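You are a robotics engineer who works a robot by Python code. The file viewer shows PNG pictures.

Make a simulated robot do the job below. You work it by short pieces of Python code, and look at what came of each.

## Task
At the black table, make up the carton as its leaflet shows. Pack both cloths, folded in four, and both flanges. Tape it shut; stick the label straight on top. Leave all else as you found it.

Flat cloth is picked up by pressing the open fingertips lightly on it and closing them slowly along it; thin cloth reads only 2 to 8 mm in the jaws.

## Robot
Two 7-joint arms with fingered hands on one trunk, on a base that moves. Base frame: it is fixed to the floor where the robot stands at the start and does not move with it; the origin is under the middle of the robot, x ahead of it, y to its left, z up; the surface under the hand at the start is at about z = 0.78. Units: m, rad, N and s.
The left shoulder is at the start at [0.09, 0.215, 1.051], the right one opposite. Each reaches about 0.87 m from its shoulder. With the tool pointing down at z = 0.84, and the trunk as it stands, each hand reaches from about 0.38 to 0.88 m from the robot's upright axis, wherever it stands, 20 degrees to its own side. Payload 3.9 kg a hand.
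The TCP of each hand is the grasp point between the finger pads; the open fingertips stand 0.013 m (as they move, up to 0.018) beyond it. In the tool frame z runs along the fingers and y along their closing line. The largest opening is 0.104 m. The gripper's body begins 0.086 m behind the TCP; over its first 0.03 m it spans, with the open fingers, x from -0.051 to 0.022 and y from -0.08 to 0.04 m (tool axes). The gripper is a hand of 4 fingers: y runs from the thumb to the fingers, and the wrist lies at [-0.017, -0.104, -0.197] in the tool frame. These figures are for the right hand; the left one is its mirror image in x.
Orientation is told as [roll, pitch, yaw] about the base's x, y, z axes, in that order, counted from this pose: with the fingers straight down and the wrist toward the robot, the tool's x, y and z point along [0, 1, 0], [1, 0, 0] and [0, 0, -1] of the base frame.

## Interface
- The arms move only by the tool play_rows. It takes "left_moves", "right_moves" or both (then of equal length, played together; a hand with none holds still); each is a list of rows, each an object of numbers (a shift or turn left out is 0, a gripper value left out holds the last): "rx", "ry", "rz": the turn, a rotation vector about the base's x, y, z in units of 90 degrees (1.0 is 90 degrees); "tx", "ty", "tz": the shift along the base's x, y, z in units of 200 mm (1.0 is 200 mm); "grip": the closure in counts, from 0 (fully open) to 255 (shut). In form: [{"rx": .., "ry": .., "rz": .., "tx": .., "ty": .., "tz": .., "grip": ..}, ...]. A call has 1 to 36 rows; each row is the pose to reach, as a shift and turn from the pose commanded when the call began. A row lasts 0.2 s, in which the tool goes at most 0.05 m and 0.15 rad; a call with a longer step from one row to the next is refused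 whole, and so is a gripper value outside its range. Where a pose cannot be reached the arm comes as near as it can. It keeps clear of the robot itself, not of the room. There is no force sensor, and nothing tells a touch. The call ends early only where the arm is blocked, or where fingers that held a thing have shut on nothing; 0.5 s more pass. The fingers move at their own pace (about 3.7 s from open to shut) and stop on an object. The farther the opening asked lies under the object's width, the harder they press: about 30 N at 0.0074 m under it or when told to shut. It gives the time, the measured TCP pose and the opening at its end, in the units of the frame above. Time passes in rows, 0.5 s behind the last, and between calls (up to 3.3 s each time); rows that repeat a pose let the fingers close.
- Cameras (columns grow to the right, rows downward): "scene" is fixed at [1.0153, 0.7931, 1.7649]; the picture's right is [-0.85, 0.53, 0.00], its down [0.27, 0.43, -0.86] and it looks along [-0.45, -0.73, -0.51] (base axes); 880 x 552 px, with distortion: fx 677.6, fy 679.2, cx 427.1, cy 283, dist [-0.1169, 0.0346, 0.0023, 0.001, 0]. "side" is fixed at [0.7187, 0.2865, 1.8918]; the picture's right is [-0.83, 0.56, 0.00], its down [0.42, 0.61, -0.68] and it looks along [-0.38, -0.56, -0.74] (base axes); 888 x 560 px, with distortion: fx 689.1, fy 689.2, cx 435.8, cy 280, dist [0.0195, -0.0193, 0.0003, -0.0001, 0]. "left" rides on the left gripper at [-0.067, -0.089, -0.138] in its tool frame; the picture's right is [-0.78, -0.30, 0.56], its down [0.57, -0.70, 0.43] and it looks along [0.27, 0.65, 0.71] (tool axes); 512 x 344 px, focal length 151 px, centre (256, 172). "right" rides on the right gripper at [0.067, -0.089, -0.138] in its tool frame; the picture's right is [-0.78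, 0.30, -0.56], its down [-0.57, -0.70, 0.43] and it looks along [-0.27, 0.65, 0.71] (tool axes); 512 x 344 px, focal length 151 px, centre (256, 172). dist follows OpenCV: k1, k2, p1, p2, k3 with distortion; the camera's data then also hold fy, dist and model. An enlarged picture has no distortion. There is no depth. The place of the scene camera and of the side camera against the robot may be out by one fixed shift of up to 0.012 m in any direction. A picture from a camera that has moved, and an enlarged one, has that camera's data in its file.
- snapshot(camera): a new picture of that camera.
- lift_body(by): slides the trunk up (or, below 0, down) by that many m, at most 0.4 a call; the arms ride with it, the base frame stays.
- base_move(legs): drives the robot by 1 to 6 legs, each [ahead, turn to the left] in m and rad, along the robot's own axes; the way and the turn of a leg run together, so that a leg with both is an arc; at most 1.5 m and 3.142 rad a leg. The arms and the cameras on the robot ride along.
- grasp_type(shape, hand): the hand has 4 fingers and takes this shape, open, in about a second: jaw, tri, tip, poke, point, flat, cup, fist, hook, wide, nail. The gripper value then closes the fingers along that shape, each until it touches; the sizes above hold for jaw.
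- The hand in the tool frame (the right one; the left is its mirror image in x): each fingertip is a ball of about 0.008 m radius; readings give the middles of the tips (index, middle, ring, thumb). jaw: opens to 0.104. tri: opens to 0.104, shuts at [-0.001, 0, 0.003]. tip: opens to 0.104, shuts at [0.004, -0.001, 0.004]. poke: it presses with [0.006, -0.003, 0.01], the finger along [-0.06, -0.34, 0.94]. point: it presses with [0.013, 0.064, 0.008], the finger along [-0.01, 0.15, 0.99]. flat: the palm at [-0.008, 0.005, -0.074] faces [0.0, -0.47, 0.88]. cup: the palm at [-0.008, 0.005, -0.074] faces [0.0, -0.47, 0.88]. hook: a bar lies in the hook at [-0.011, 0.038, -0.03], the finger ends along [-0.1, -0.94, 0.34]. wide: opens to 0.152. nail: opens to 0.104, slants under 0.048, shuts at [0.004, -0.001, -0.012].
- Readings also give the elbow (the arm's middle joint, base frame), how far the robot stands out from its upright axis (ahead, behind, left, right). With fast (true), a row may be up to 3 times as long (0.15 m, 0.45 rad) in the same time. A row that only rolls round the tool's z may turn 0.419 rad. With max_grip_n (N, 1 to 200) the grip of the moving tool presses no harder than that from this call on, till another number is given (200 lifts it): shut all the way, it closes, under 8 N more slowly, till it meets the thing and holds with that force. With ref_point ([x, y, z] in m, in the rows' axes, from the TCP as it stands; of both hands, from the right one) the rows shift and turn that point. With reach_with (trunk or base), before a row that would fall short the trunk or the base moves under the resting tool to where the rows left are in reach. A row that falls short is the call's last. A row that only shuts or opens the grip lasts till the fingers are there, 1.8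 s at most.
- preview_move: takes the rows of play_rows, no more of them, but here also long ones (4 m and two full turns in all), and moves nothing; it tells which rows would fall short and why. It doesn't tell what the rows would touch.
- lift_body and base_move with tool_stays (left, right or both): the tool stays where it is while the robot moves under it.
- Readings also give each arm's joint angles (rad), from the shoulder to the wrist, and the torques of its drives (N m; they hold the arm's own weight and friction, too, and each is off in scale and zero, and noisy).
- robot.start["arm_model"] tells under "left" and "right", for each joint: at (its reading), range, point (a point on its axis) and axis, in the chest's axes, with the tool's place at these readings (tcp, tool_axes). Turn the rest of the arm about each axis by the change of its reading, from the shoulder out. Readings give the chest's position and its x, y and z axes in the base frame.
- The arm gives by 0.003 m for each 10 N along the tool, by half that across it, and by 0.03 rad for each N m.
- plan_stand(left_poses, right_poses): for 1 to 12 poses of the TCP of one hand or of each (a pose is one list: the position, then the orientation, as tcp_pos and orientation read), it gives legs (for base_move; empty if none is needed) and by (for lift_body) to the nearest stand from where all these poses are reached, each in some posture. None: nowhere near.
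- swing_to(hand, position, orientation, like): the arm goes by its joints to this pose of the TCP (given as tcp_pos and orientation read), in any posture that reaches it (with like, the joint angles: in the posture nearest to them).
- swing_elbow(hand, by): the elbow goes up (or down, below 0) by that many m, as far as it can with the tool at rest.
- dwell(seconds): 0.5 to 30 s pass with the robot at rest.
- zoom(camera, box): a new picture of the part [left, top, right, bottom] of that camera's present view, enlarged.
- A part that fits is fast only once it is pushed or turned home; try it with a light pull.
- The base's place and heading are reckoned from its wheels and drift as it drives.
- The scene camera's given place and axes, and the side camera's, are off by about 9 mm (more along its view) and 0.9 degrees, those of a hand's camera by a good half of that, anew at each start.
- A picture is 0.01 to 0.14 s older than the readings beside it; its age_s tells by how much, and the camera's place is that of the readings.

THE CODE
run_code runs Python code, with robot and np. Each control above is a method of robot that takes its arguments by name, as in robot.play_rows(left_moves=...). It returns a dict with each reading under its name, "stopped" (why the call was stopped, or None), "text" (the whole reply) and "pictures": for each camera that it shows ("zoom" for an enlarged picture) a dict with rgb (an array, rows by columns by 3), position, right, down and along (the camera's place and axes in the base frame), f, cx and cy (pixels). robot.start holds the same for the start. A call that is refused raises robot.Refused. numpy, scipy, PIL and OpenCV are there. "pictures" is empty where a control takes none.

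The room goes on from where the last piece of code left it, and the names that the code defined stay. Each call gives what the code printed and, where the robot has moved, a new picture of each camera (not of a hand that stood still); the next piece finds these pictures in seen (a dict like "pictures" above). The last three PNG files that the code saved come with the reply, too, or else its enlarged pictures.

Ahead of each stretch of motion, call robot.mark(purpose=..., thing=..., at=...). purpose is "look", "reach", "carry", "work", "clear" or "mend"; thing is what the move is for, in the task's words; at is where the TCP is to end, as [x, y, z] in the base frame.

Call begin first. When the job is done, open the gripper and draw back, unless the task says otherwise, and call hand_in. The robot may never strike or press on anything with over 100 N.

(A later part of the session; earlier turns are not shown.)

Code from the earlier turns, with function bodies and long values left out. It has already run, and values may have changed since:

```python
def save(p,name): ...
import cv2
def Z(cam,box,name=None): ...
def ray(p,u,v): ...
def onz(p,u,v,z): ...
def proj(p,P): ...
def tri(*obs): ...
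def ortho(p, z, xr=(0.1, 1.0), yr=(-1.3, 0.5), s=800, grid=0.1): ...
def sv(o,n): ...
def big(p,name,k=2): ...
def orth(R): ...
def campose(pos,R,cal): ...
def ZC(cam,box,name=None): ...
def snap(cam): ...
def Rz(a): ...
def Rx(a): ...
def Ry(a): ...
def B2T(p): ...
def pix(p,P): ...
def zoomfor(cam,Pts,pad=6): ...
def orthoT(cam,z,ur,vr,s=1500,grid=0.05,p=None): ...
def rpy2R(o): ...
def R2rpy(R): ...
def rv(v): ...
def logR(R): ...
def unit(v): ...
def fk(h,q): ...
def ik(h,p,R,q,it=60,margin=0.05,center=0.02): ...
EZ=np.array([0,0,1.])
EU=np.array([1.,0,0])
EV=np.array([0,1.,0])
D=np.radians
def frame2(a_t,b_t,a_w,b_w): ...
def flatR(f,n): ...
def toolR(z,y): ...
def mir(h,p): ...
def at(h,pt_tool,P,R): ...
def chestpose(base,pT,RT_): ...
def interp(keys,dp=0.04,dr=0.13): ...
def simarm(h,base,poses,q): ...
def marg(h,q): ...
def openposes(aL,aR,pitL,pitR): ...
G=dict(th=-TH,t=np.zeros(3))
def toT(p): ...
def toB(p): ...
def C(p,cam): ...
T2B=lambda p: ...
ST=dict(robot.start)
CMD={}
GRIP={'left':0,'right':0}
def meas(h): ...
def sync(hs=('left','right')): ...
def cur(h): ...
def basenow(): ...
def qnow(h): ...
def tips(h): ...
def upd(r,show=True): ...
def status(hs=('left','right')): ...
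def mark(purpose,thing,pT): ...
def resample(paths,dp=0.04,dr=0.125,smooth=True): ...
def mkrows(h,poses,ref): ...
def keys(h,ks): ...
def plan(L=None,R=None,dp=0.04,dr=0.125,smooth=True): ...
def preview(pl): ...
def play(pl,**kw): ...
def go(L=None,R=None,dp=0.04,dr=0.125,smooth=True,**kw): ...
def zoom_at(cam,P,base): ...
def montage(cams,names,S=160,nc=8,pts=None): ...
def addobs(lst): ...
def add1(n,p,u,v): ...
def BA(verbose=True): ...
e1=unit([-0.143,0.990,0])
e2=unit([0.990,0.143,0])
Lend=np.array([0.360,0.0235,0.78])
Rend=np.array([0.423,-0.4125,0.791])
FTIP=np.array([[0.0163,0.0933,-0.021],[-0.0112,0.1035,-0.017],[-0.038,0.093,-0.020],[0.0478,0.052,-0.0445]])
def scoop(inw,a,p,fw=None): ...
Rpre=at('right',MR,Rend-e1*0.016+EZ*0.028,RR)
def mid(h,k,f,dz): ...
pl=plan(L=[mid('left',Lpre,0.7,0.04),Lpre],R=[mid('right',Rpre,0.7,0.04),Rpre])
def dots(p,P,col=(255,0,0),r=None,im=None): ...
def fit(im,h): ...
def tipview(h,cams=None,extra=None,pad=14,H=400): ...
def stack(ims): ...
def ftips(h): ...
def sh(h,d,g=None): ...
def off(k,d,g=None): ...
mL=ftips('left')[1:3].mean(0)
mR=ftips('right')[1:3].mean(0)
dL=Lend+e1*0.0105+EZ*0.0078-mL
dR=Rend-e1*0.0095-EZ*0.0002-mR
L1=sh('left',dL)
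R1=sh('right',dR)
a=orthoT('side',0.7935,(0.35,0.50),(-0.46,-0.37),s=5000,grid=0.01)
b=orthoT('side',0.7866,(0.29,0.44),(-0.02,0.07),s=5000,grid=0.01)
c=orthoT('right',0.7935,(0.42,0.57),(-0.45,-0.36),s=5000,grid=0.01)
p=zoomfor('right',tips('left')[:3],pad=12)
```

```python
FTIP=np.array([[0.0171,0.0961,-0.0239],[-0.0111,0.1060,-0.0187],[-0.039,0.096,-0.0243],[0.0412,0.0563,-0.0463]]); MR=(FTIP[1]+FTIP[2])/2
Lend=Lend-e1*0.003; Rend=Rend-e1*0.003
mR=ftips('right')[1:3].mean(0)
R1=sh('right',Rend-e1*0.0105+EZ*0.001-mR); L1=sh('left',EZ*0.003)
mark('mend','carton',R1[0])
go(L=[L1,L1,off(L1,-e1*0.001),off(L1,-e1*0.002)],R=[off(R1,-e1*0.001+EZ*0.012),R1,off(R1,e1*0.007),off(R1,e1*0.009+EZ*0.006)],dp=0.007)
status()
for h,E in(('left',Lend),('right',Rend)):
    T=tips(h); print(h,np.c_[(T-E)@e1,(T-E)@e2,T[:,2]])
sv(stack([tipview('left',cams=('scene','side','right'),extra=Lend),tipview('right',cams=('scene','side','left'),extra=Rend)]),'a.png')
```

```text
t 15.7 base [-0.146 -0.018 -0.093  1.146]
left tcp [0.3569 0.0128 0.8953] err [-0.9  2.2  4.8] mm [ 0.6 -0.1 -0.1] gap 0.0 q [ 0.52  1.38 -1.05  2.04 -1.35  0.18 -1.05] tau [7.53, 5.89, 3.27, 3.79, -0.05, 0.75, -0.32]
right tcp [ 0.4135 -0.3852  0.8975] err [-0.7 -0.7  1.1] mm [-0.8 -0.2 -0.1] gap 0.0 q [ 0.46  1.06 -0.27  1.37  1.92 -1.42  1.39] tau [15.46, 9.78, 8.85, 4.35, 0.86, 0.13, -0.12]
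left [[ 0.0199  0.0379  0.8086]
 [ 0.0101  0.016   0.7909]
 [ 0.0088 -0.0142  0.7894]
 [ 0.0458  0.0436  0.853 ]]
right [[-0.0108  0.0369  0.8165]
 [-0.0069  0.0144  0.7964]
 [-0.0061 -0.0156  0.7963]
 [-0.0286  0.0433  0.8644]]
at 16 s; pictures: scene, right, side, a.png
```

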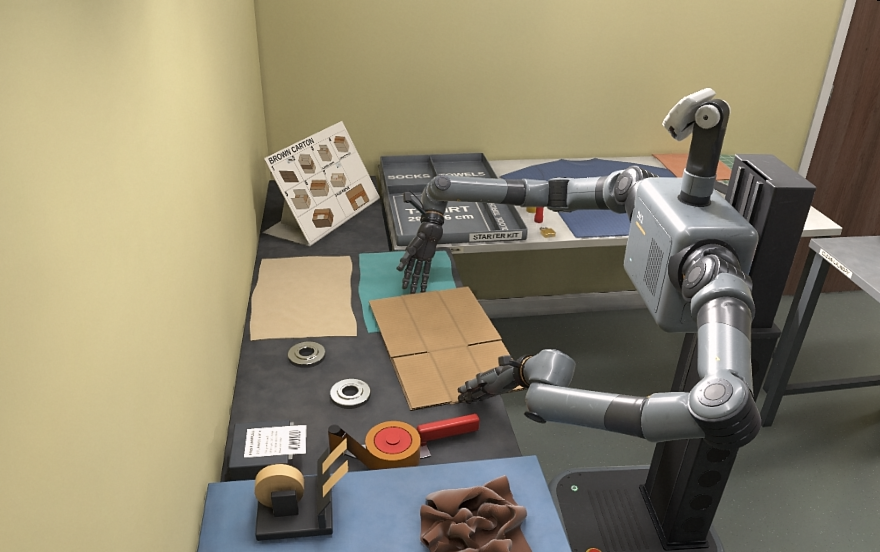

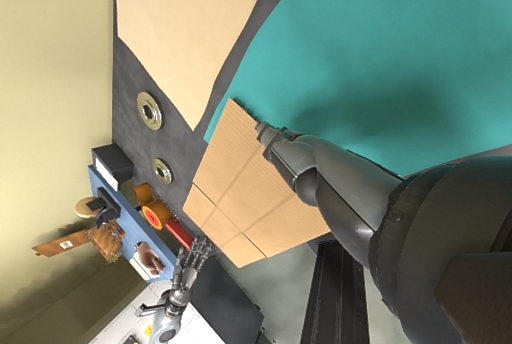

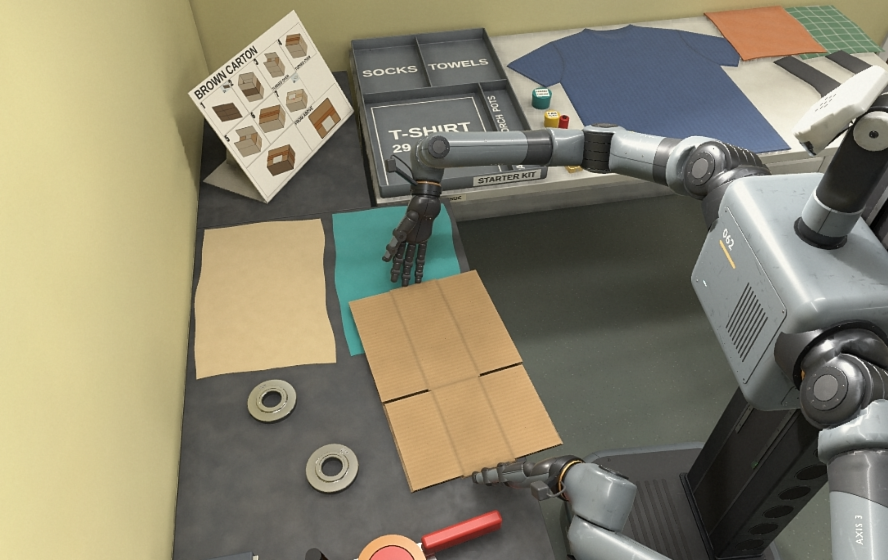

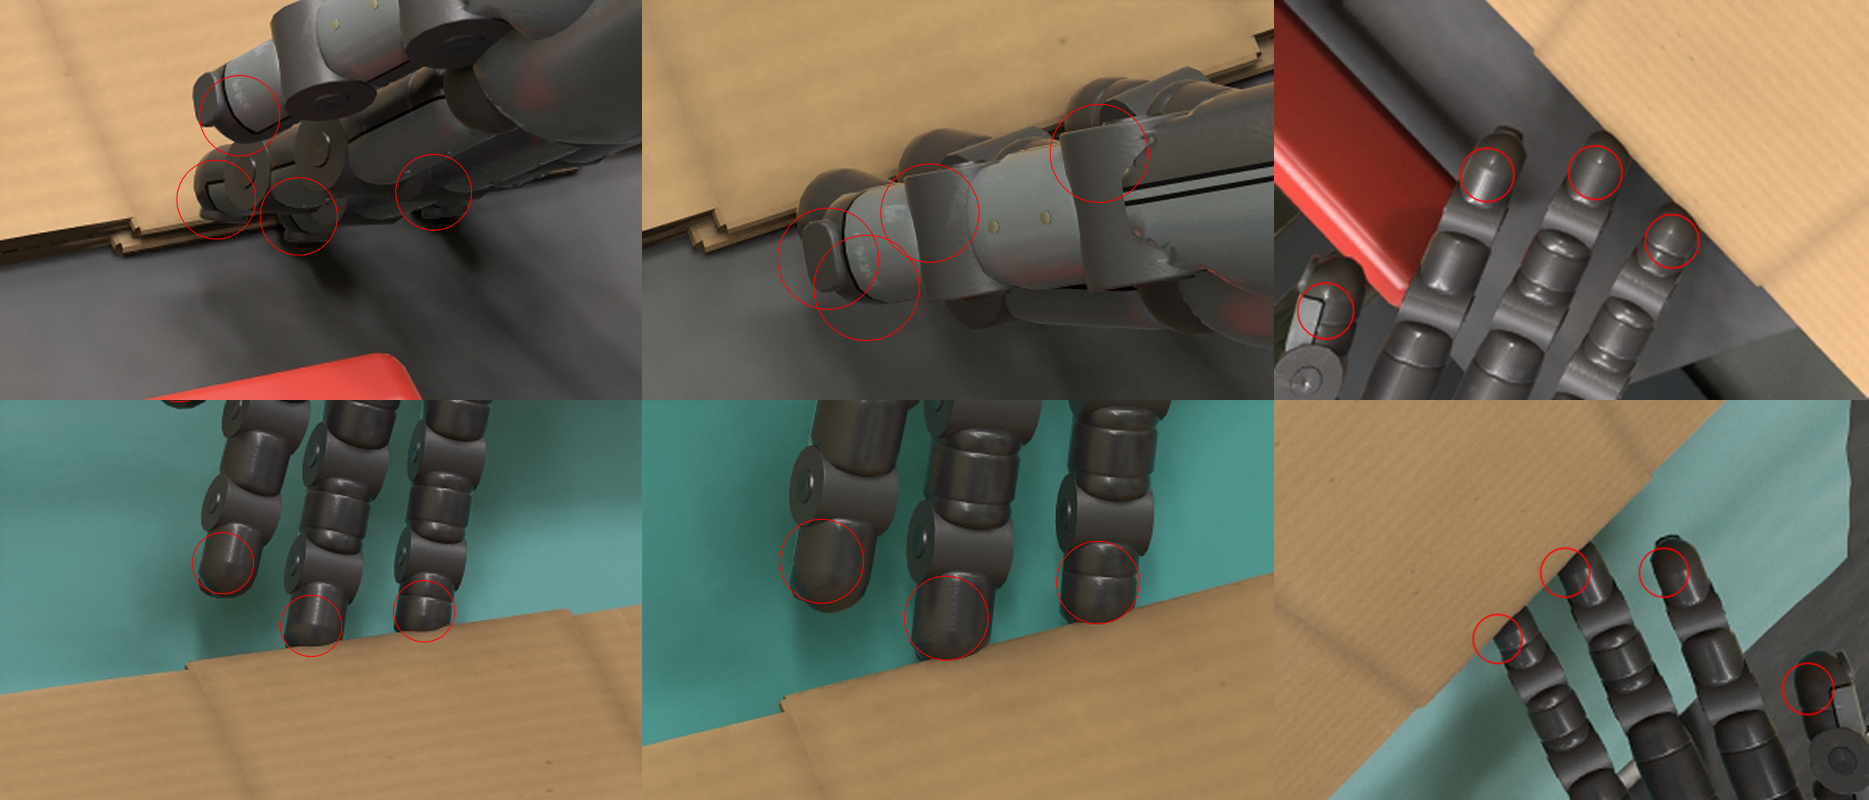

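```python
Wd=0.183; Ld=0.256
def arc(ph): return Wd*(-e1*np.cos(D(ph))+EZ*np.sin(D(ph)))
Rc0=cur('right')
ks=[off(Rc0,arc(ph)-arc(3.5)+e1*0.003) for ph in (5,9,13,18)]
mark('work','carton',ks[-1][0]); go(R=ks,dp=0.01)
status()
for h,E in(('left',Lend),('right',Rend)):
    T=tips(h); print(h,np.c_[(T-E)@e1,(T-E)@e2,T[:,2]])
sv(stack([tipview('left',cams=('scene','side','right'),extra=Lend),tipview('right',cams=('scene','side','left'),extra=Rend)]),'a.png')
```

```text
t 17.4 base [-0.145 -0.019 -0.093  1.146]
left tcp [0.3575 0.0126 0.8955] err [-0.3  2.   5. ] mm [ 0.8 -0.1  0. ] gap 0.0 q [ 0.52  1.38 -1.05  2.04 -1.35  0.18 -1.05] tau [7.2, 6.12, 2.43, 4.23, -0.23, 0.91, -0.16]
right tcp [ 0.4129 -0.377   0.9422] err [ 0.4 -4.1  0.5] mm [-1.6 -0.4 -0.3] gap 0.0 q [ 0.46  1.12 -0.23  1.47  1.94 -1.43  1.49] tau [15.24, 8.2, 8.43, 5.36, 2.12, -0.04, -0.02]
left [[ 0.02    0.0385  0.8089]
 [ 0.0156  0.0149  0.7901]
 [ 0.0141 -0.0138  0.7886]
 [ 0.0458  0.044   0.8534]]
right [[-0.004   0.0377  0.862 ]
 [ 0.0031  0.0152  0.8434]
 [ 0.0031 -0.0145  0.8427]
 [-0.0211  0.0439  0.9102]]
at 17 s; pictures: scene, right, side, a.png
```

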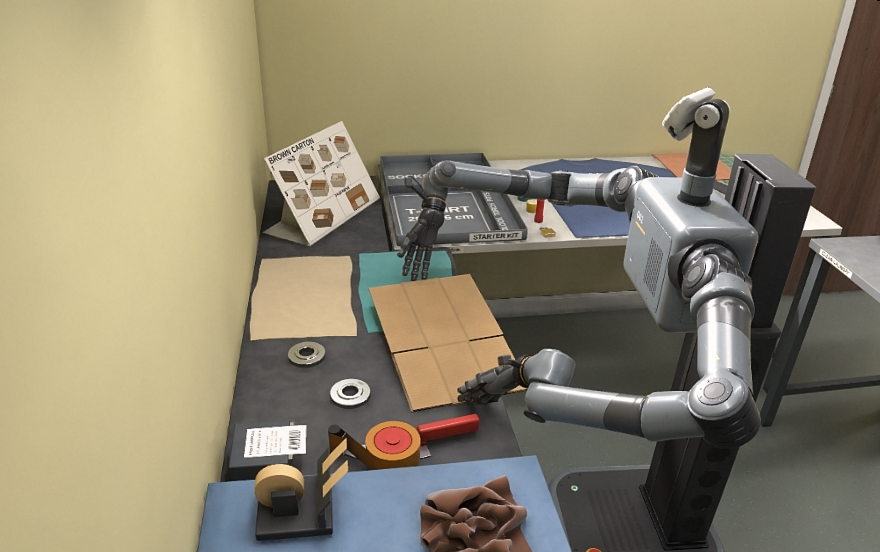

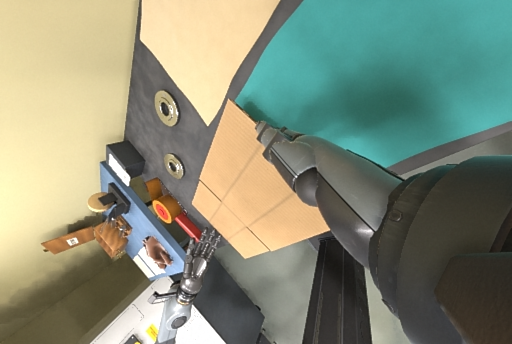

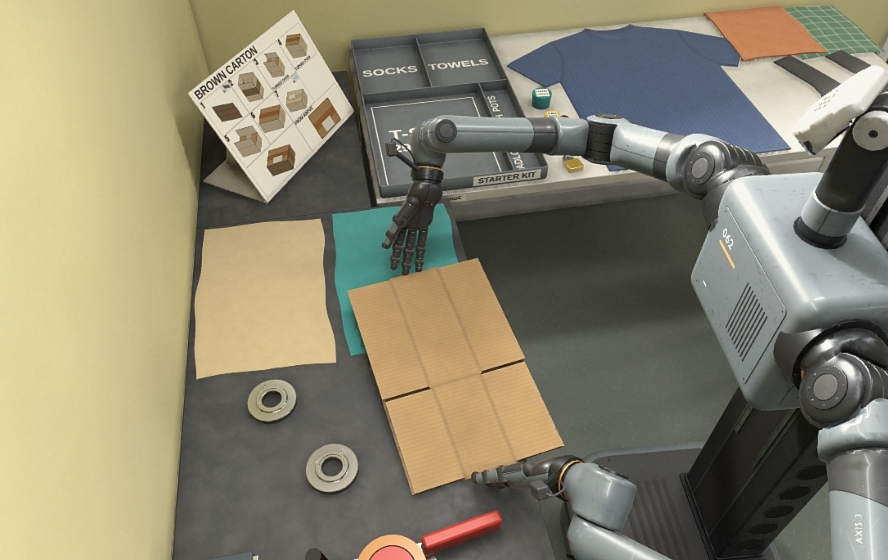

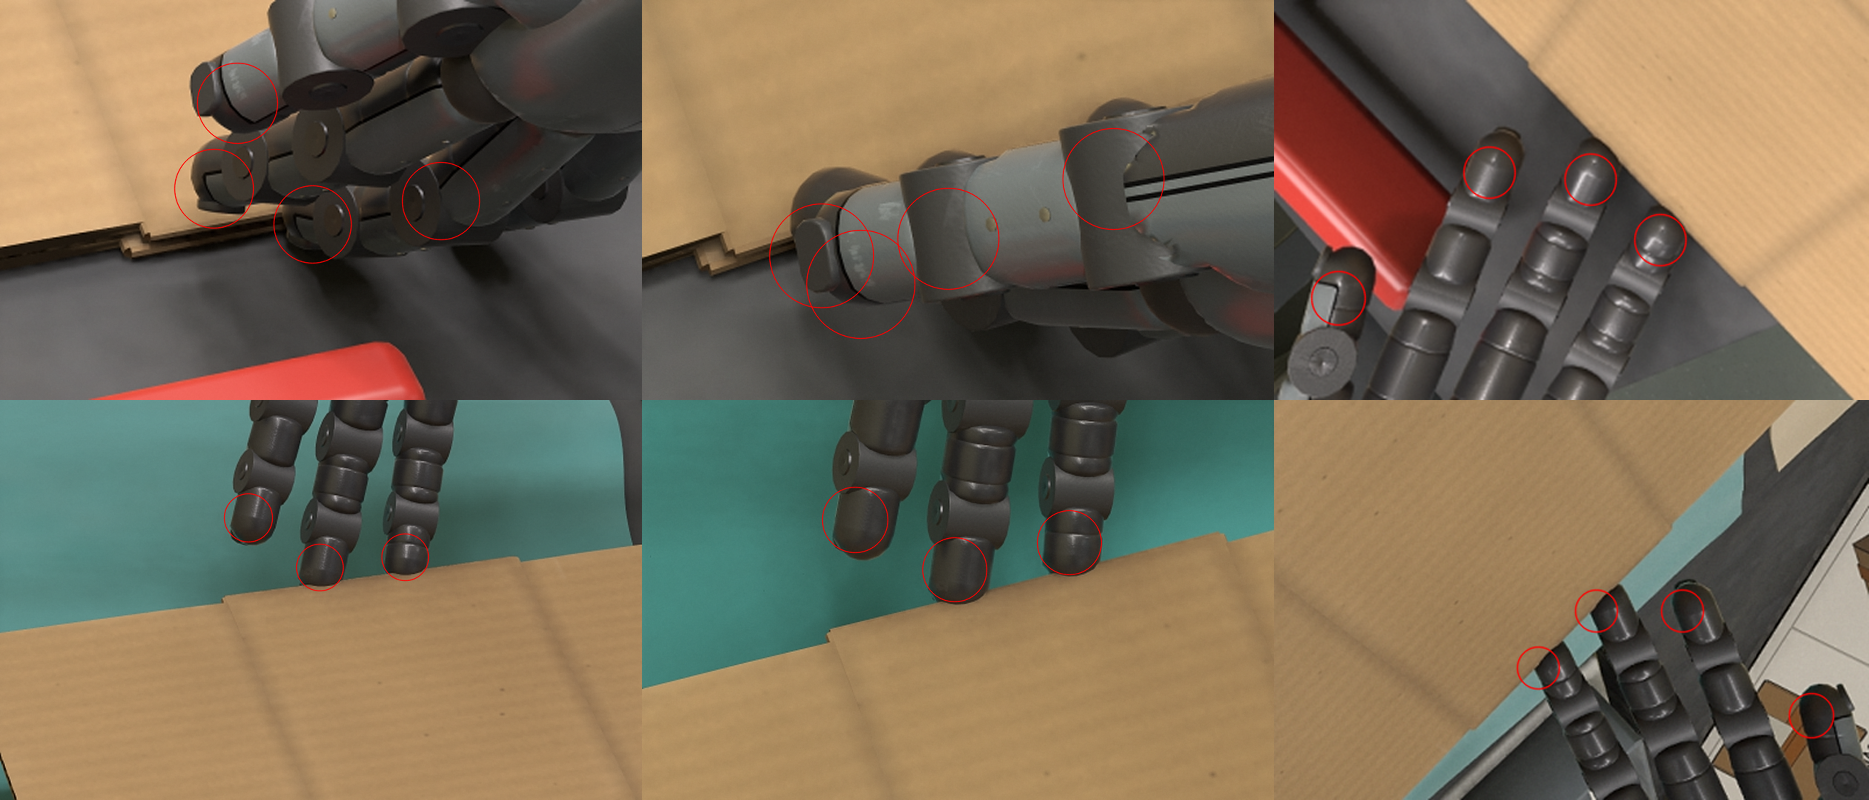

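```python
Z('scene',[360,270,480,415],'a.png')
Z('side',[335,250,575,500],'b.png')
big(Z('left',[200,70,340,260]),'c.png')
```

```text
at 17 s; pictures: a.png, b.png, c.png
```

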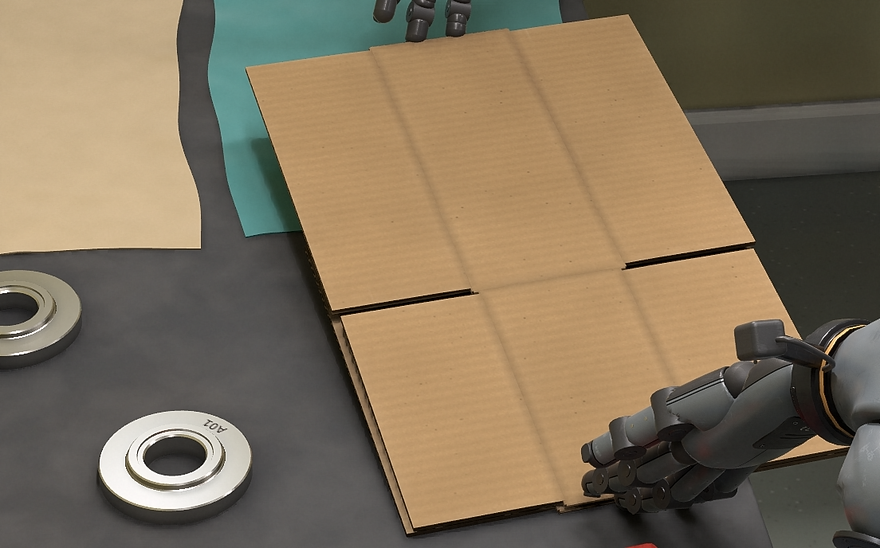

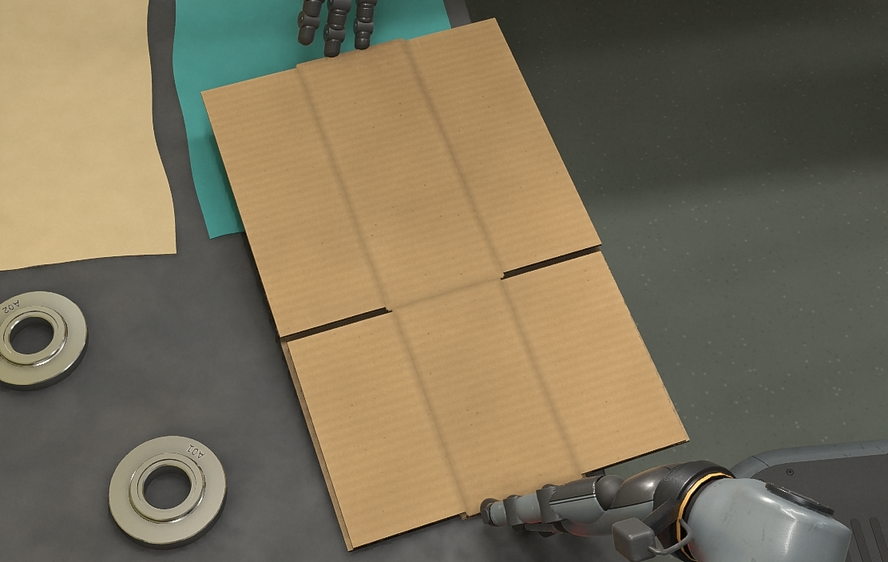

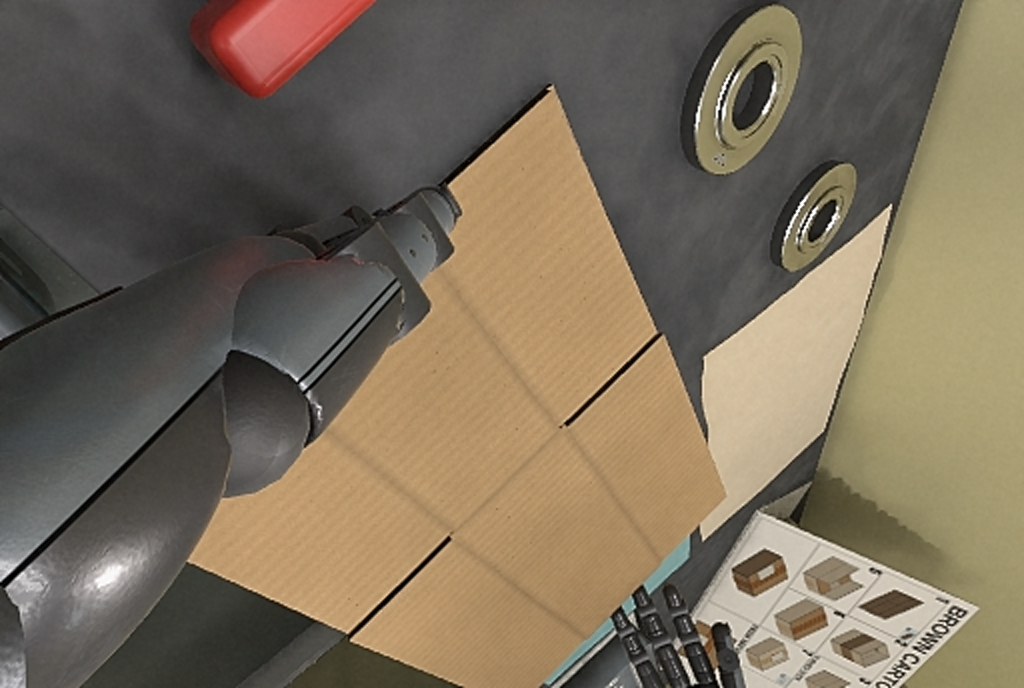

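```python
pa=ZC('scene',[360,270,480,415]); pb=ZC('side',[335,250,575,500]); pc=ZC('left',[200,70,340,260])
def T3(name,*o):
    X,r=tri(*o); print(name,X,np.round(np.array(r)*1000,1)); return X
A=T3('A',(pa,414,527),(pb,352,545),(pc,552/2,87/2))
Sf=T3('Sfar',(pa,332,309),(pb,281,337),(pc,661/2,335/2))
Gc=T3('G',(pa,246,67),(pb,201,92),(pc,726/2,495/2))
Sn=T3('Snear',(pa,755,242),(pb,601,244),(pc,352/2,640/2))
Hc=T3('H',(pa,629,15),(pb,496,18))
Rf=T3('rootfar',(pa,474,292),(pb,388,310),(pc,565/2,427/2))
Rn=T3('rootnear',(pa,624,267),(pb,502,277),(pc,451/2,538/2))
print(np.degrees(np.arcsin(unit(Sf-A)[2])),np.degrees(np.arcsin(unit(Gc-Sf)[2])),np.degrees(np.arcsin(unit(Sn-Sf)[2])))
p=zoomfor('scene',[Sf,Sf-EZ*0.02],pad=25); save(p,'a.png')
def wrench(h,tau0,pt):
    q=qnow(h); b=basenow(); _,_,P,Ax=fk(h,q); P=P@Rz(b[2]).T+[b[0],b[1],b[3]]; Ax=Ax@Rz(b[2]).T
    J=np.cross(Ax,pt-P); w=np.array([0.5,0.5,0.6,0.8,4,4,4])
    return np.linalg.lstsq(J*w[:,None],(np.array(ST[h+'_joint torques'])-tau0)*w,rcond=None)[0]
print('force by right hand',wrench('right',np.array([14.3,11.9,9.3,3.5,0.1,0.39,-0.1]),tips('right')[1:3].mean(0)))
print('force by left hand',wrench('left',np.array([9.95,6.1,6.68,5.16,0.37,-0.29,-0.28]),tips('left')[1:3].mean(0)))
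```

```text
A [0.4964 0.0456 0.7937] [1.8 3.4 2.2]
Sfar [ 0.5246 -0.1289  0.8178] [0.1 1.6 1.6]
G [ 0.5607 -0.3747  0.8462] [1.  2.2 2.8]
Snear [ 0.249  -0.1706  0.8157] [2.  1.3 3. ]
H [ 0.281  -0.4201  0.8414] [0.4 0.4]
rootfar [ 0.4361 -0.1368  0.8184] [1.8 1.9 1.7]
rootnear [ 0.3375 -0.1529  0.8166] [1.3 0.8 1.3]
7.7562088453870945 6.521772501210504 -0.4233559584051446
force by right hand [-1.4907  7.0438  0.462 ]
force by left hand [  1.2142  -2.2932 -10.2303]
at 17 s; pictures: a.png
```

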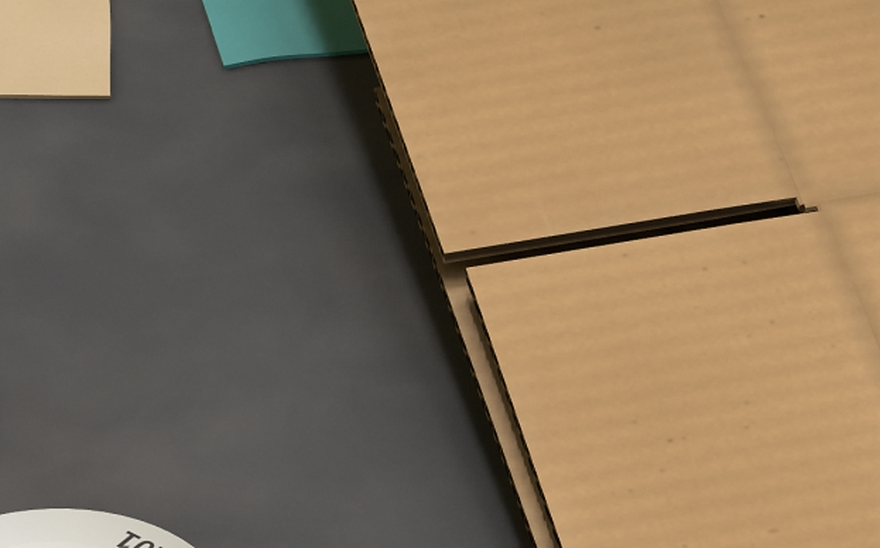

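```python
TAU0={'right':np.array([14.3,11.9,9.3,3.5,0.1,0.39,-0.1]),'left':np.array([9.95,6.1,6.68,5.16,0.37,-0.29,-0.28])}
dg=unit(e1*0.44-EZ*0.052)
mark('work','carton',cur('right')[0]+dg*0.024)
Fp=7
for i in range(3):
    go(R=[sh('right',dg*0.008)],dp=0.004)
    F=wrench('right',TAU0['right'],tips('right')[1:3].mean(0)); Fl=wrench('left',TAU0['left'],tips('left')[1:3].mean(0))
    tl=tips('left');tr=tips('right')
    print(i,F,Fl,'span',np.linalg.norm(tl[1:3].mean(0)-tr[1:3].mean(0)),(tl-Lend)@e1,tl[:,2],(tr-Rend)@e1,tr[:,2])
    if F@dg<Fp+1.0 or F@dg>22: break
    Fp=F@dg
status()
sv(stack([tipview('left',cams=('scene','side','right'),extra=Lend),tipview('right',cams=('scene','side','left'))]),'a.png')
Z('scene',[360,270,480,415],'b.png')
```

```text
0 [-1.3228 10.6926 -0.8514] [  2.0244  -4.4943 -11.4066] span 0.4543733531531064 [0.0232 0.0157 0.0147 0.0485] [0.8092 0.7911 0.7899 0.8539] [-0.0001  0.0041  0.0046 -0.0165] [0.8627 0.8434 0.8418 0.9111]
1 [-1.6625 15.3437 -2.4838] [  2.8383  -7.3652 -12.8451] span 0.45327873374123123 [0.0255 0.0161 0.0159 0.0504] [0.8093 0.7904 0.7895 0.8543] [ 0.0029  0.0055  0.0066 -0.0127] [0.862  0.8405 0.84   0.9107]
!! ['right'] t: 20.1
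left_tcp_pos: [0.3338, -0.1273, 0.8944]
left_orientation: [-1.614, 1.244, -0.126]
left_finger_gap: 0.0
left_shape: flat
left_fingertips: [[-0.017, 0.0959, -0.0239], [0.0116, 0.1048, -0.0182], [0.0388, 0.0974, -0.0241], [-0.0408, 0.0558, -0.0463]]
left_joint angles: [0.559, 1.417, -1.079, 2.042, -1.384, 0.19, -0.99]
left_joint torques: [7.27, 2.25, 2.84, 6.1, 0.09, 0.46, -0.14]
left_elbow: [0.2441, 0.3891, 1.108]
right_tcp_pos: [0.2307, -0.4988, 0.9398]
right_orientation: [1.083, 1.164, -0.901]
right_finger_gap: 0.0
right_shape: flat
right_fingertips: [[0.0172, 0.0963, -0.0239], [-0.0109, 0.1071, -0.0207], [-0.039, 0.098, -0.0245], [0.0416, 0.0568, -0.0462]]
right_joint angles: [0.435, 1.138, -0.236, 1.567, 1.892, -1.382, 1.545]
right_joint torques: [15.01, 1.17, 5.3, 9.97, 5.52, -0.21, 0.29]
right_elbow: [-0.2029, -0.47, 1.0501]
right joints allow a turn about the tool's z of: [1.047, -2.443]
trunk travel left (down, up): [-0.599, 0.341]
robot x, y, heading: [-0.1429, 0.0374, -0.498]
stands out: [0.66, 0.24, 0.56, 0.55]
chest position: [-0.1456, 0.035, 1.146]
chest axes: [[0.8791, -0.4766, 0.0016], [0.4766, 0.8791, 0.0018], [-0.0023, -0.0008, 1.0]]
2 [-1.9226 20.2223 -2.8626] [  3.6905 -10.4112 -13.0757] span 0.452645199220424 [0.0302 0.0201 0.021  0.0546] [0.8087 0.7912 0.7894 0.854 ] [ 0.0069  0.0105  0.0121 -0.0079] [0.8618 0.8415 0.8407 0.9107]
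t 20.1 base [-0.146 -0.02  -0.093  1.146]
left tcp [0.3584 0.0199 0.8944] err [0.6 9.3 3.9] mm [2.7 0.3 0.4] gap 0.0 q [ 0.56  1.42 -1.08  2.04 -1.38  0.19 -0.99] tau [7.27, 2.25, 2.84, 6.1, 0.09, 0.46, -0.14]
right tcp [ 0.4098 -0.3622  0.9398] err [0. 0. 0.] mm [0. 0. 0.] gap 0.0 q [ 0.44  1.14 -0.24  1.57  1.89 -1.38  1.54] tau [15.01, 1.17, 5.3, 9.97, 5.52, -0.21, 0.29]
at 20 s; pictures: scene, right, left, side, a.png, b.png
```

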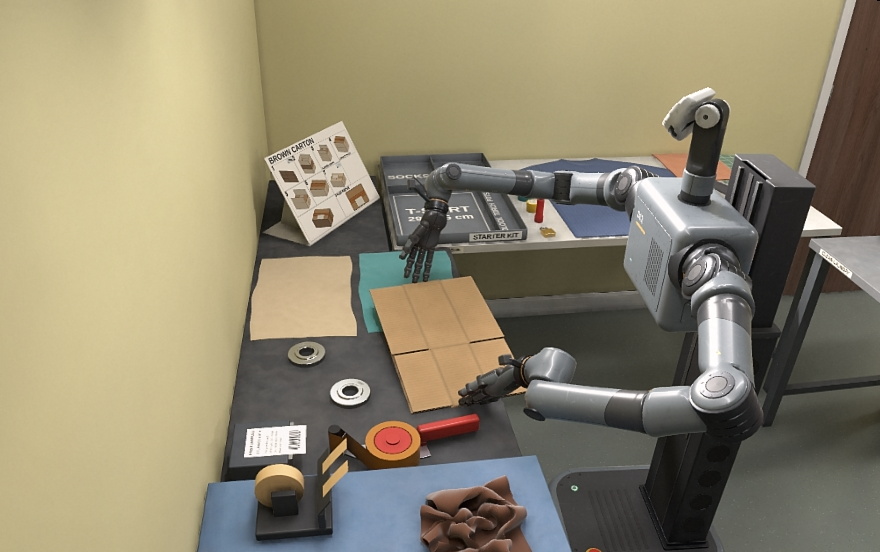

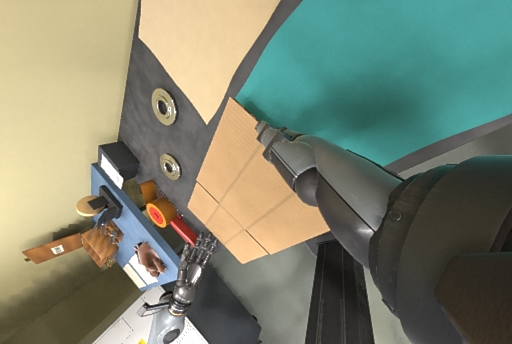

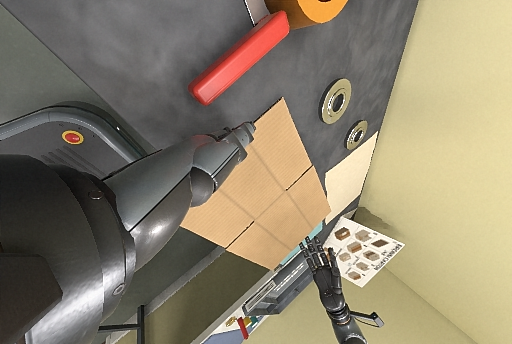

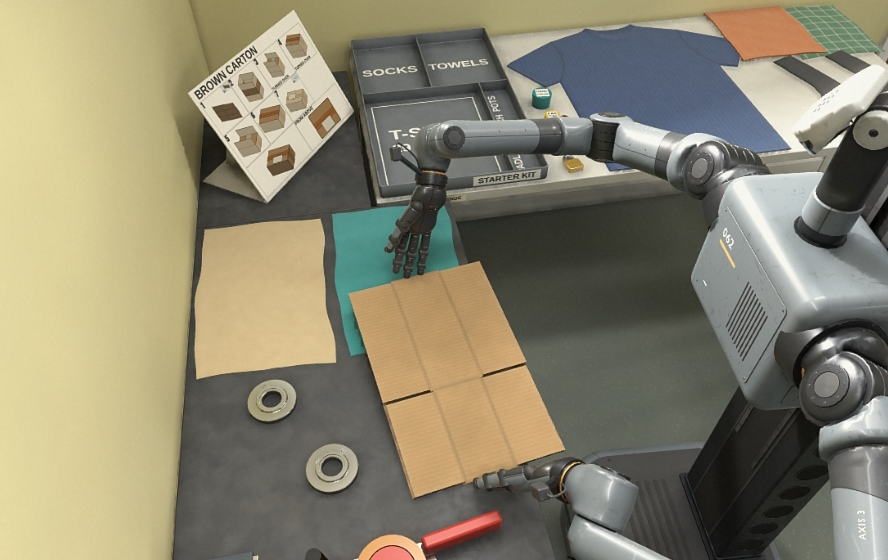

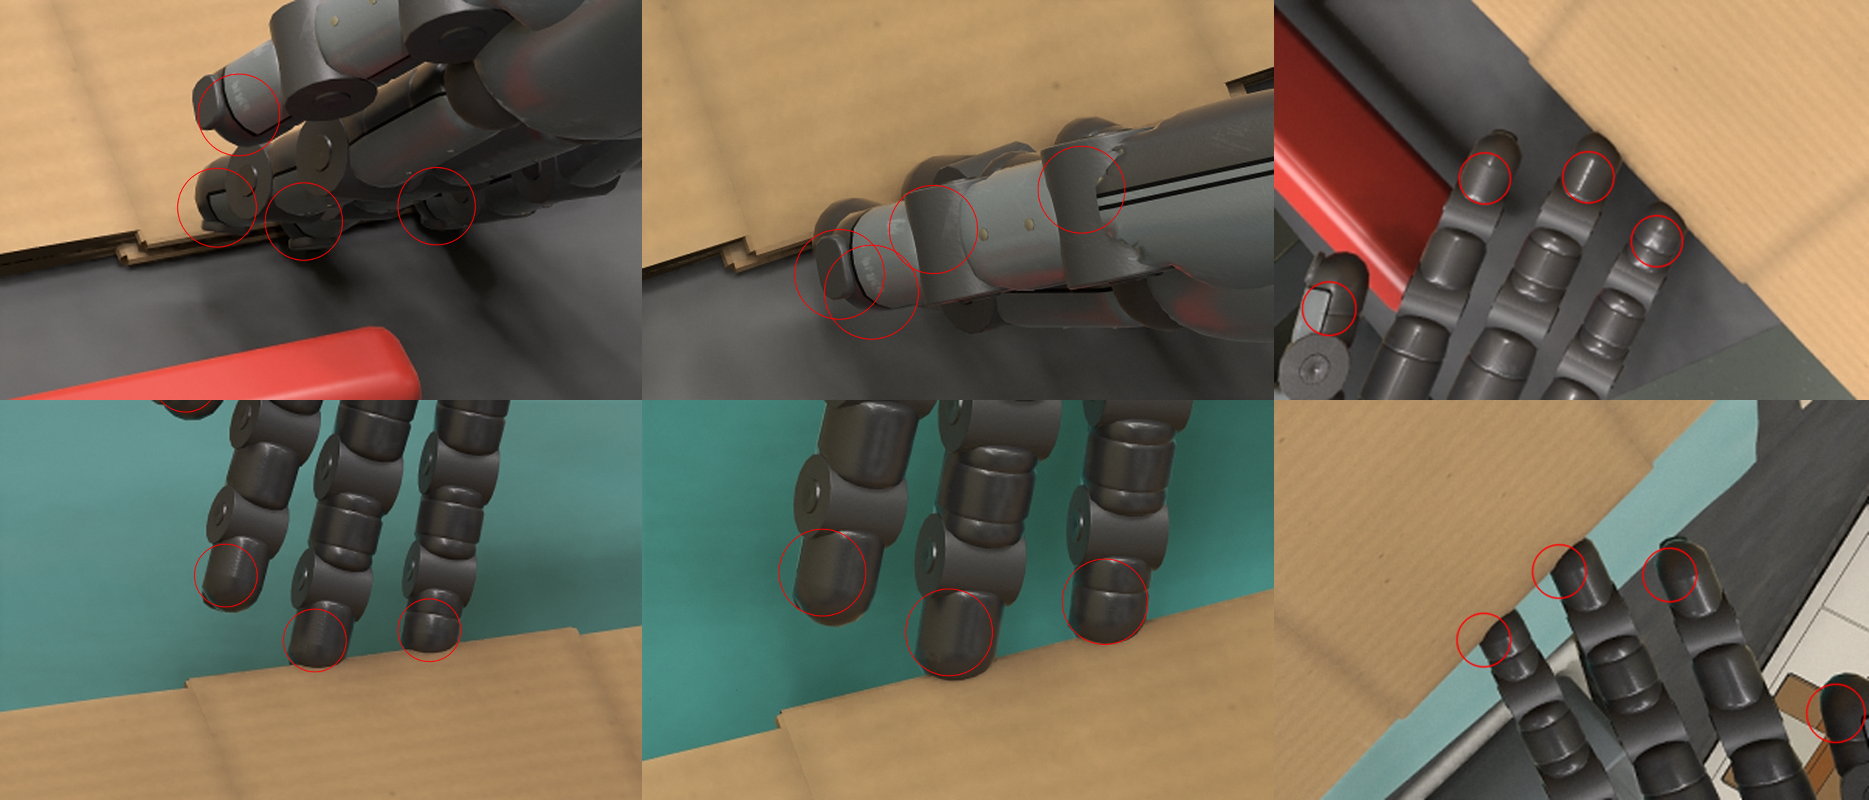

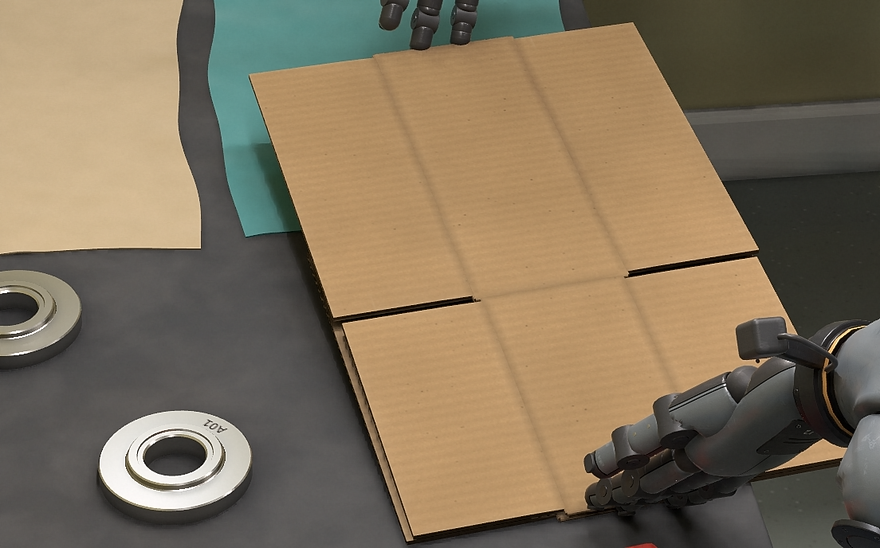

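```python
CMD['right']=(toB(ks[-1][0]+dg*0.024),Rz(-G['th'])@ks[-1][1])
def play(pl,**kw):
    n=len(next(iter(pl.values()))); nc=int(np.ceil(n/36)); cuts=np.round(np.linspace(0,n,nc+1)).astype(int)
    for a,b in zip(cuts[:-1],cuts[1:]):
        r=upd(robot.play_rows(**{h+'_moves':mkrows(h,pl[h][a:b],CMD[h]) for h in pl},**kw))
        for h in pl:
            p,R,g=pl[h][b-1]; CMD[h]=(toB(p),Rz(-G['th'])@R); GRIP[h]=g
        extra=[l for l in r['text'].split('\n') if l.split(':')[0] not in robot.start and 'joints allow' not in l]
        if extra: print('NOTE',extra)
        bad=[h for h in pl if np.linalg.norm(meas(h)[0]-cur(h)[0])>0.02]
        if r.get('stopped') or bad:
            print('!!',bad,r['text'])
            if r.get('stopped'): sync(list(pl))
            return False
    return True
def rigid(k,c,R,t=0): return (c+R@(k[0]-c)+t,R@k[1])+tuple(k[2:])
Rk=sh('right',-dg*0.023); Lk=sh('left',EZ*0.001)
c0=np.array([0.3595,0.0275,0.785]); Ry_=Rz(D(-8.2)); t=np.array([0.046,0.002,0])
Lk2=off(Lk,EZ*0.008)
L2=rigid(Lk2,c0,Ry_,t); R2=rigid(Rk,c0,Ry_,t)
Lm=rigid(Lk2,c0,Rz(D(-4.1)),t/2); Rm=rigid(Rk,c0,Rz(D(-4.1)),t/2)
L3=off(L2,-EZ*0.005); R3=off(R2,-EZ*0.047-EV*0.003)
L4=off(L3,EV*0.014+EZ*0.002); R4=off(R3,-EV*0.016+EZ*0.001)
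mark('carry','carton',R3[0])
go(L=[Lk,Lk2,Lm,L2,L3,L4],R=[Rk,Rk,Rm,R2,R3,R4],dp=0.014)
status()
sv(orthoT('side',0.789,(0.22,0.62),(-0.48,0.08),s=2500),'a.png')
```

```text
t 23.6 base [-0.144 -0.018 -0.093  1.146]
left tcp [0.4007 0.0271 0.8982] err [-0.7  0.1  1.7] mm [ 0.2 -0.2 -0.1] gap 0.0 q [ 0.39  1.22 -0.81  1.81 -1.03  0.49 -1.53] tau [11.42, 6.96, 8.3, 5.91, 0.49, -0.03, -0.34]
right tcp [ 0.4006 -0.3913  0.8964] err [-0.3  1.1  0.8] mm [-0.2 -0.2 -0.1] gap 0.0 q [ 0.28  1.12 -0.18  1.54  1.92 -1.28  1.51] tau [12.64, 12.19, 9.58, 3.25, 0.06, 0.32, -0.09]
at 24 s; pictures: scene, right, left, side, a.png
```

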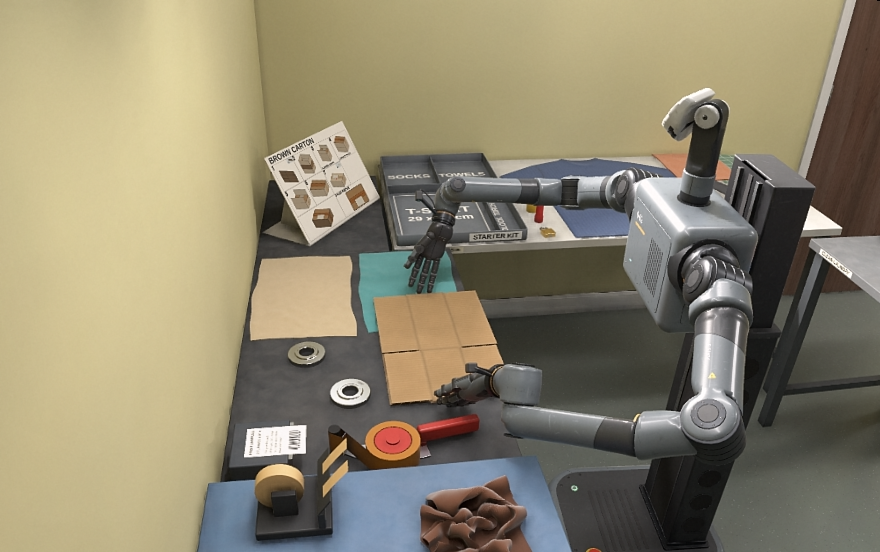

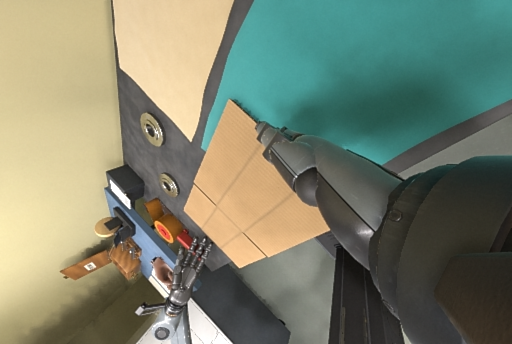

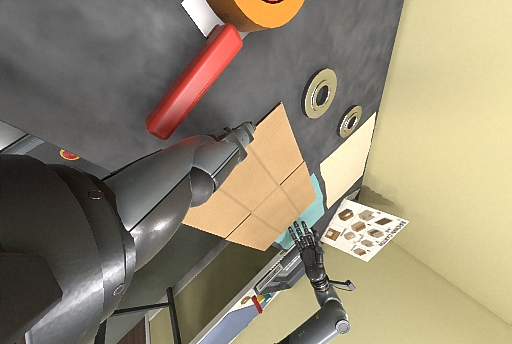

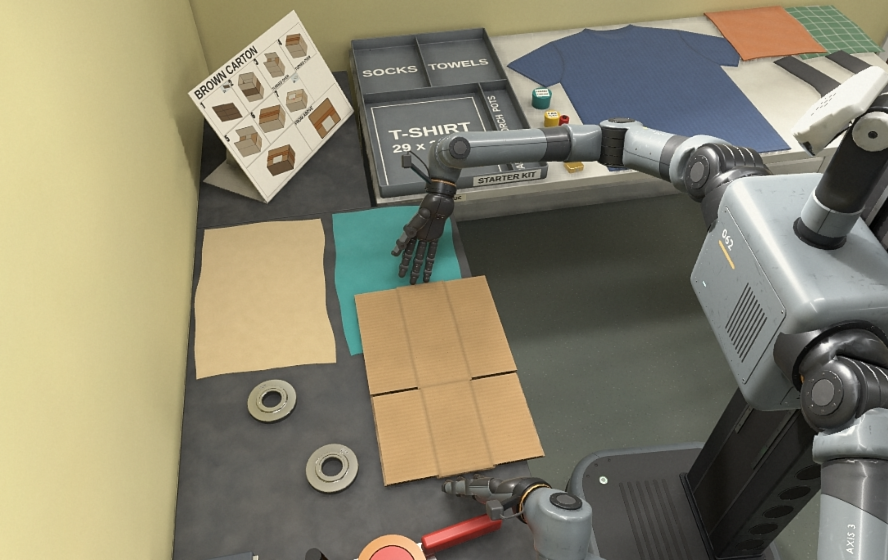

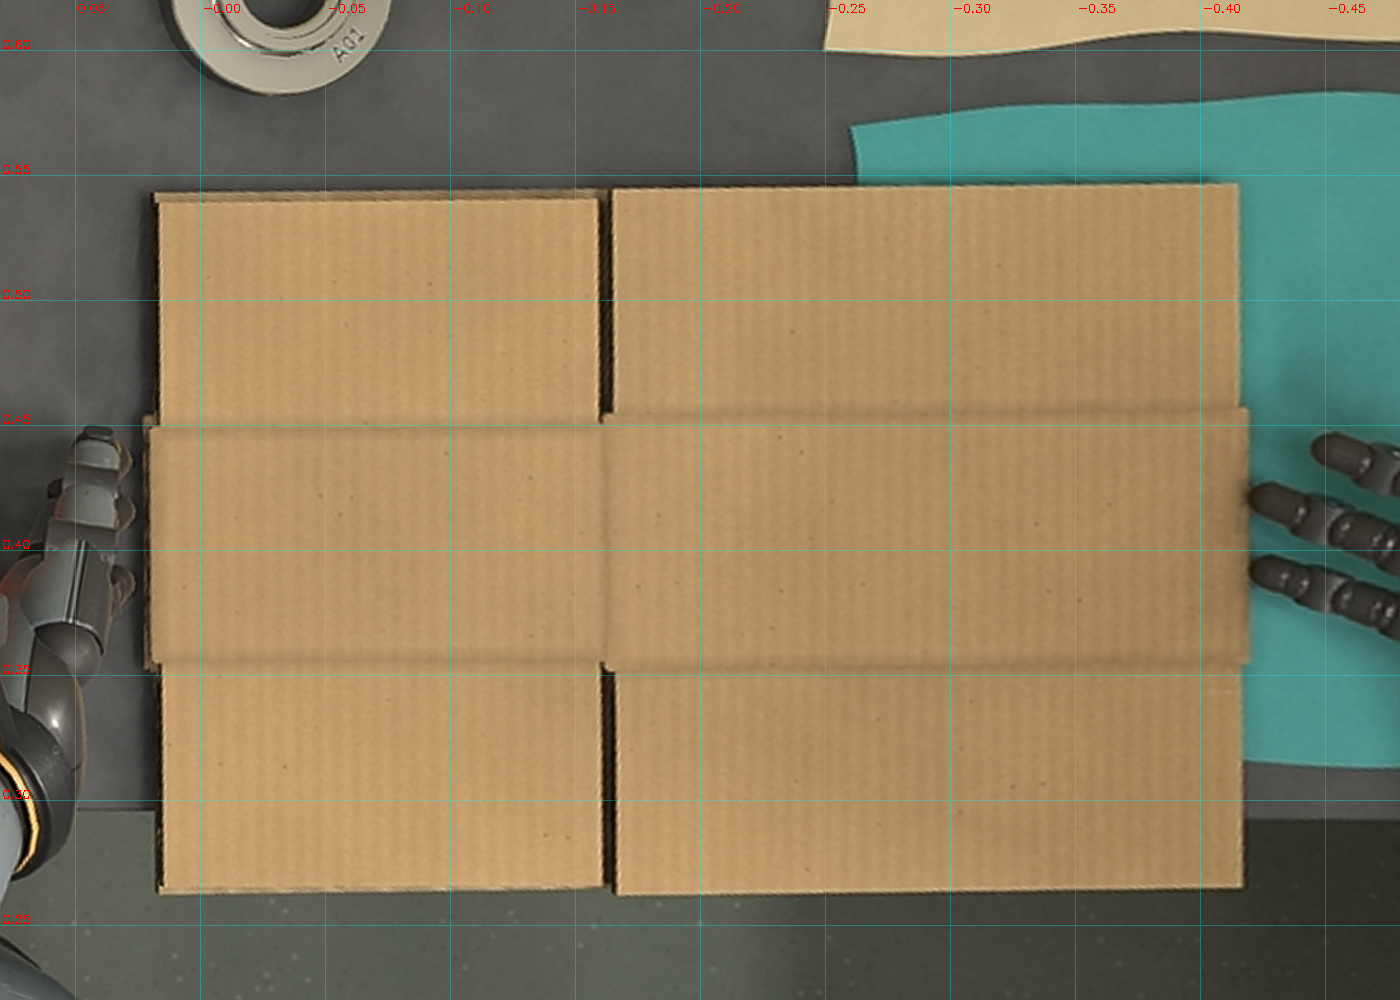

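```python
e1=EV.copy(); e2=EU.copy()
MID=FTIP[1]
def palm(yaw,pitch,roll=0):
    """flat hand, palm down, fingers toward yaw (deg from +u), pitched down"""
    f=np.array([np.cos(D(pitch)),0,-np.sin(D(pitch))]); n=np.array([-np.sin(D(pitch)),0,-np.cos(D(pitch))])
    return Rz(D(yaw))@rv(f*D(roll))@flatR(f,n)
def tipnow(h,pt=None):
    p,R=cur(h); return p+R@mir(h,MID if pt is None else pt)
def slerp(Ra,Rb,f): return rv(logR(Rb@Ra.T)*f)@Ra
def tipkeys(h,pts,R1,pt=None,fr=None,n=4):
    """keys along a smooth curve of the tool point pt through pts, turning from the present orientation to R1"""
    from scipy.interpolate import PchipInterpolator
    pt=MID if pt is None else pt
    P=np.vstack([tipnow(h,pt)]+list(pts)); Ra=cur(h)[1]; m=len(P)-1
    fr=np.linspace(0,1,m+1) if fr is None else np.r_[0,fr]
    f=PchipInterpolator(np.arange(m+1),np.c_[P,fr],axis=0)
    return [at(h,pt,x[:3],slerp(Ra,R1,x[3])) for x in f(np.linspace(0,m,m*n+1)[1:])]
RLp=palm(-10,28); RRp=palm(8,24)
KL=tipkeys('left',[[0.41,0.03,0.84],[0.36,-0.05,0.87],[0.32,-0.125,0.84],[0.315,-0.125,0.812]],RLp,fr=[0.1,0.6,1,1])
KR=tipkeys('right',[[0.41,-0.43,0.84],[0.32,-0.42,0.86],[0.245,-0.39,0.81],[0.245,-0.385,0.775]],RRp,fr=[0.1,0.6,1,1])
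pl=plan(L=KL,R=KR); preview(pl)
def check(pl,tp=FTIP):
    for h in pl:
        r=simarm(h,basenow(),[x[:2] for x in pl[h]],qnow(h))
        print(h,'ikerr',round(max(x[1] for x in r),4),'q',np.round(r[-1][0],2),'elbow',r[-1][3][3],'wrist',r[-1][3][5],'min z elbow/wrist',min(x[3][3][2] for x in r).round(3),min(x[3][5][2] for x in r).round(3))
        print(mir(h,tp)@pl[h][-1][1].T+pl[h][-1][0])
check(pl)
```

```text
20 rows; every row is in reach
left fingertips at the last pose, as now bent (base frame): [[0.213, -0.261, 0.819], [0.236, -0.243, 0.814], [0.244, -0.214, 0.818], [0.166, -0.259, 0.842]]
right fingertips at the last pose, as now bent (base frame): [[0.067, -0.424, 0.781], [0.07, -0.454, 0.778], [0.054, -0.478, 0.781], [0.034, -0.389, 0.801]]
left ikerr 0.0 q [ 1.56  0.44 -1.71  2.04 -2.37  1.41 -1.11] elbow [0.2564 0.1749 1.1628] wrist [ 0.1084 -0.0827  0.9895] min z elbow/wrist 1.061 0.99
[[ 0.3003 -0.1511  0.8172]
 [ 0.315  -0.125   0.812 ]
 [ 0.31   -0.0958  0.8176]
 [ 0.2569 -0.1679  0.8395]]
right ikerr 0.013 q [-1.    1.11 -0.    2.38  0.31 -0.43  0.54] elbow [-0.286  -0.4657  1.089 ] wrist [ 0.0254 -0.4216  0.9373] min z elbow/wrist 1.039 0.937
[[ 0.2309 -0.3585  0.7795]
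 [ 0.245  -0.385   0.775 ]
 [ 0.2386 -0.4141  0.7799]
 [ 0.1867 -0.3404  0.799 ]]
at 24 s; pictures: scene, side
```

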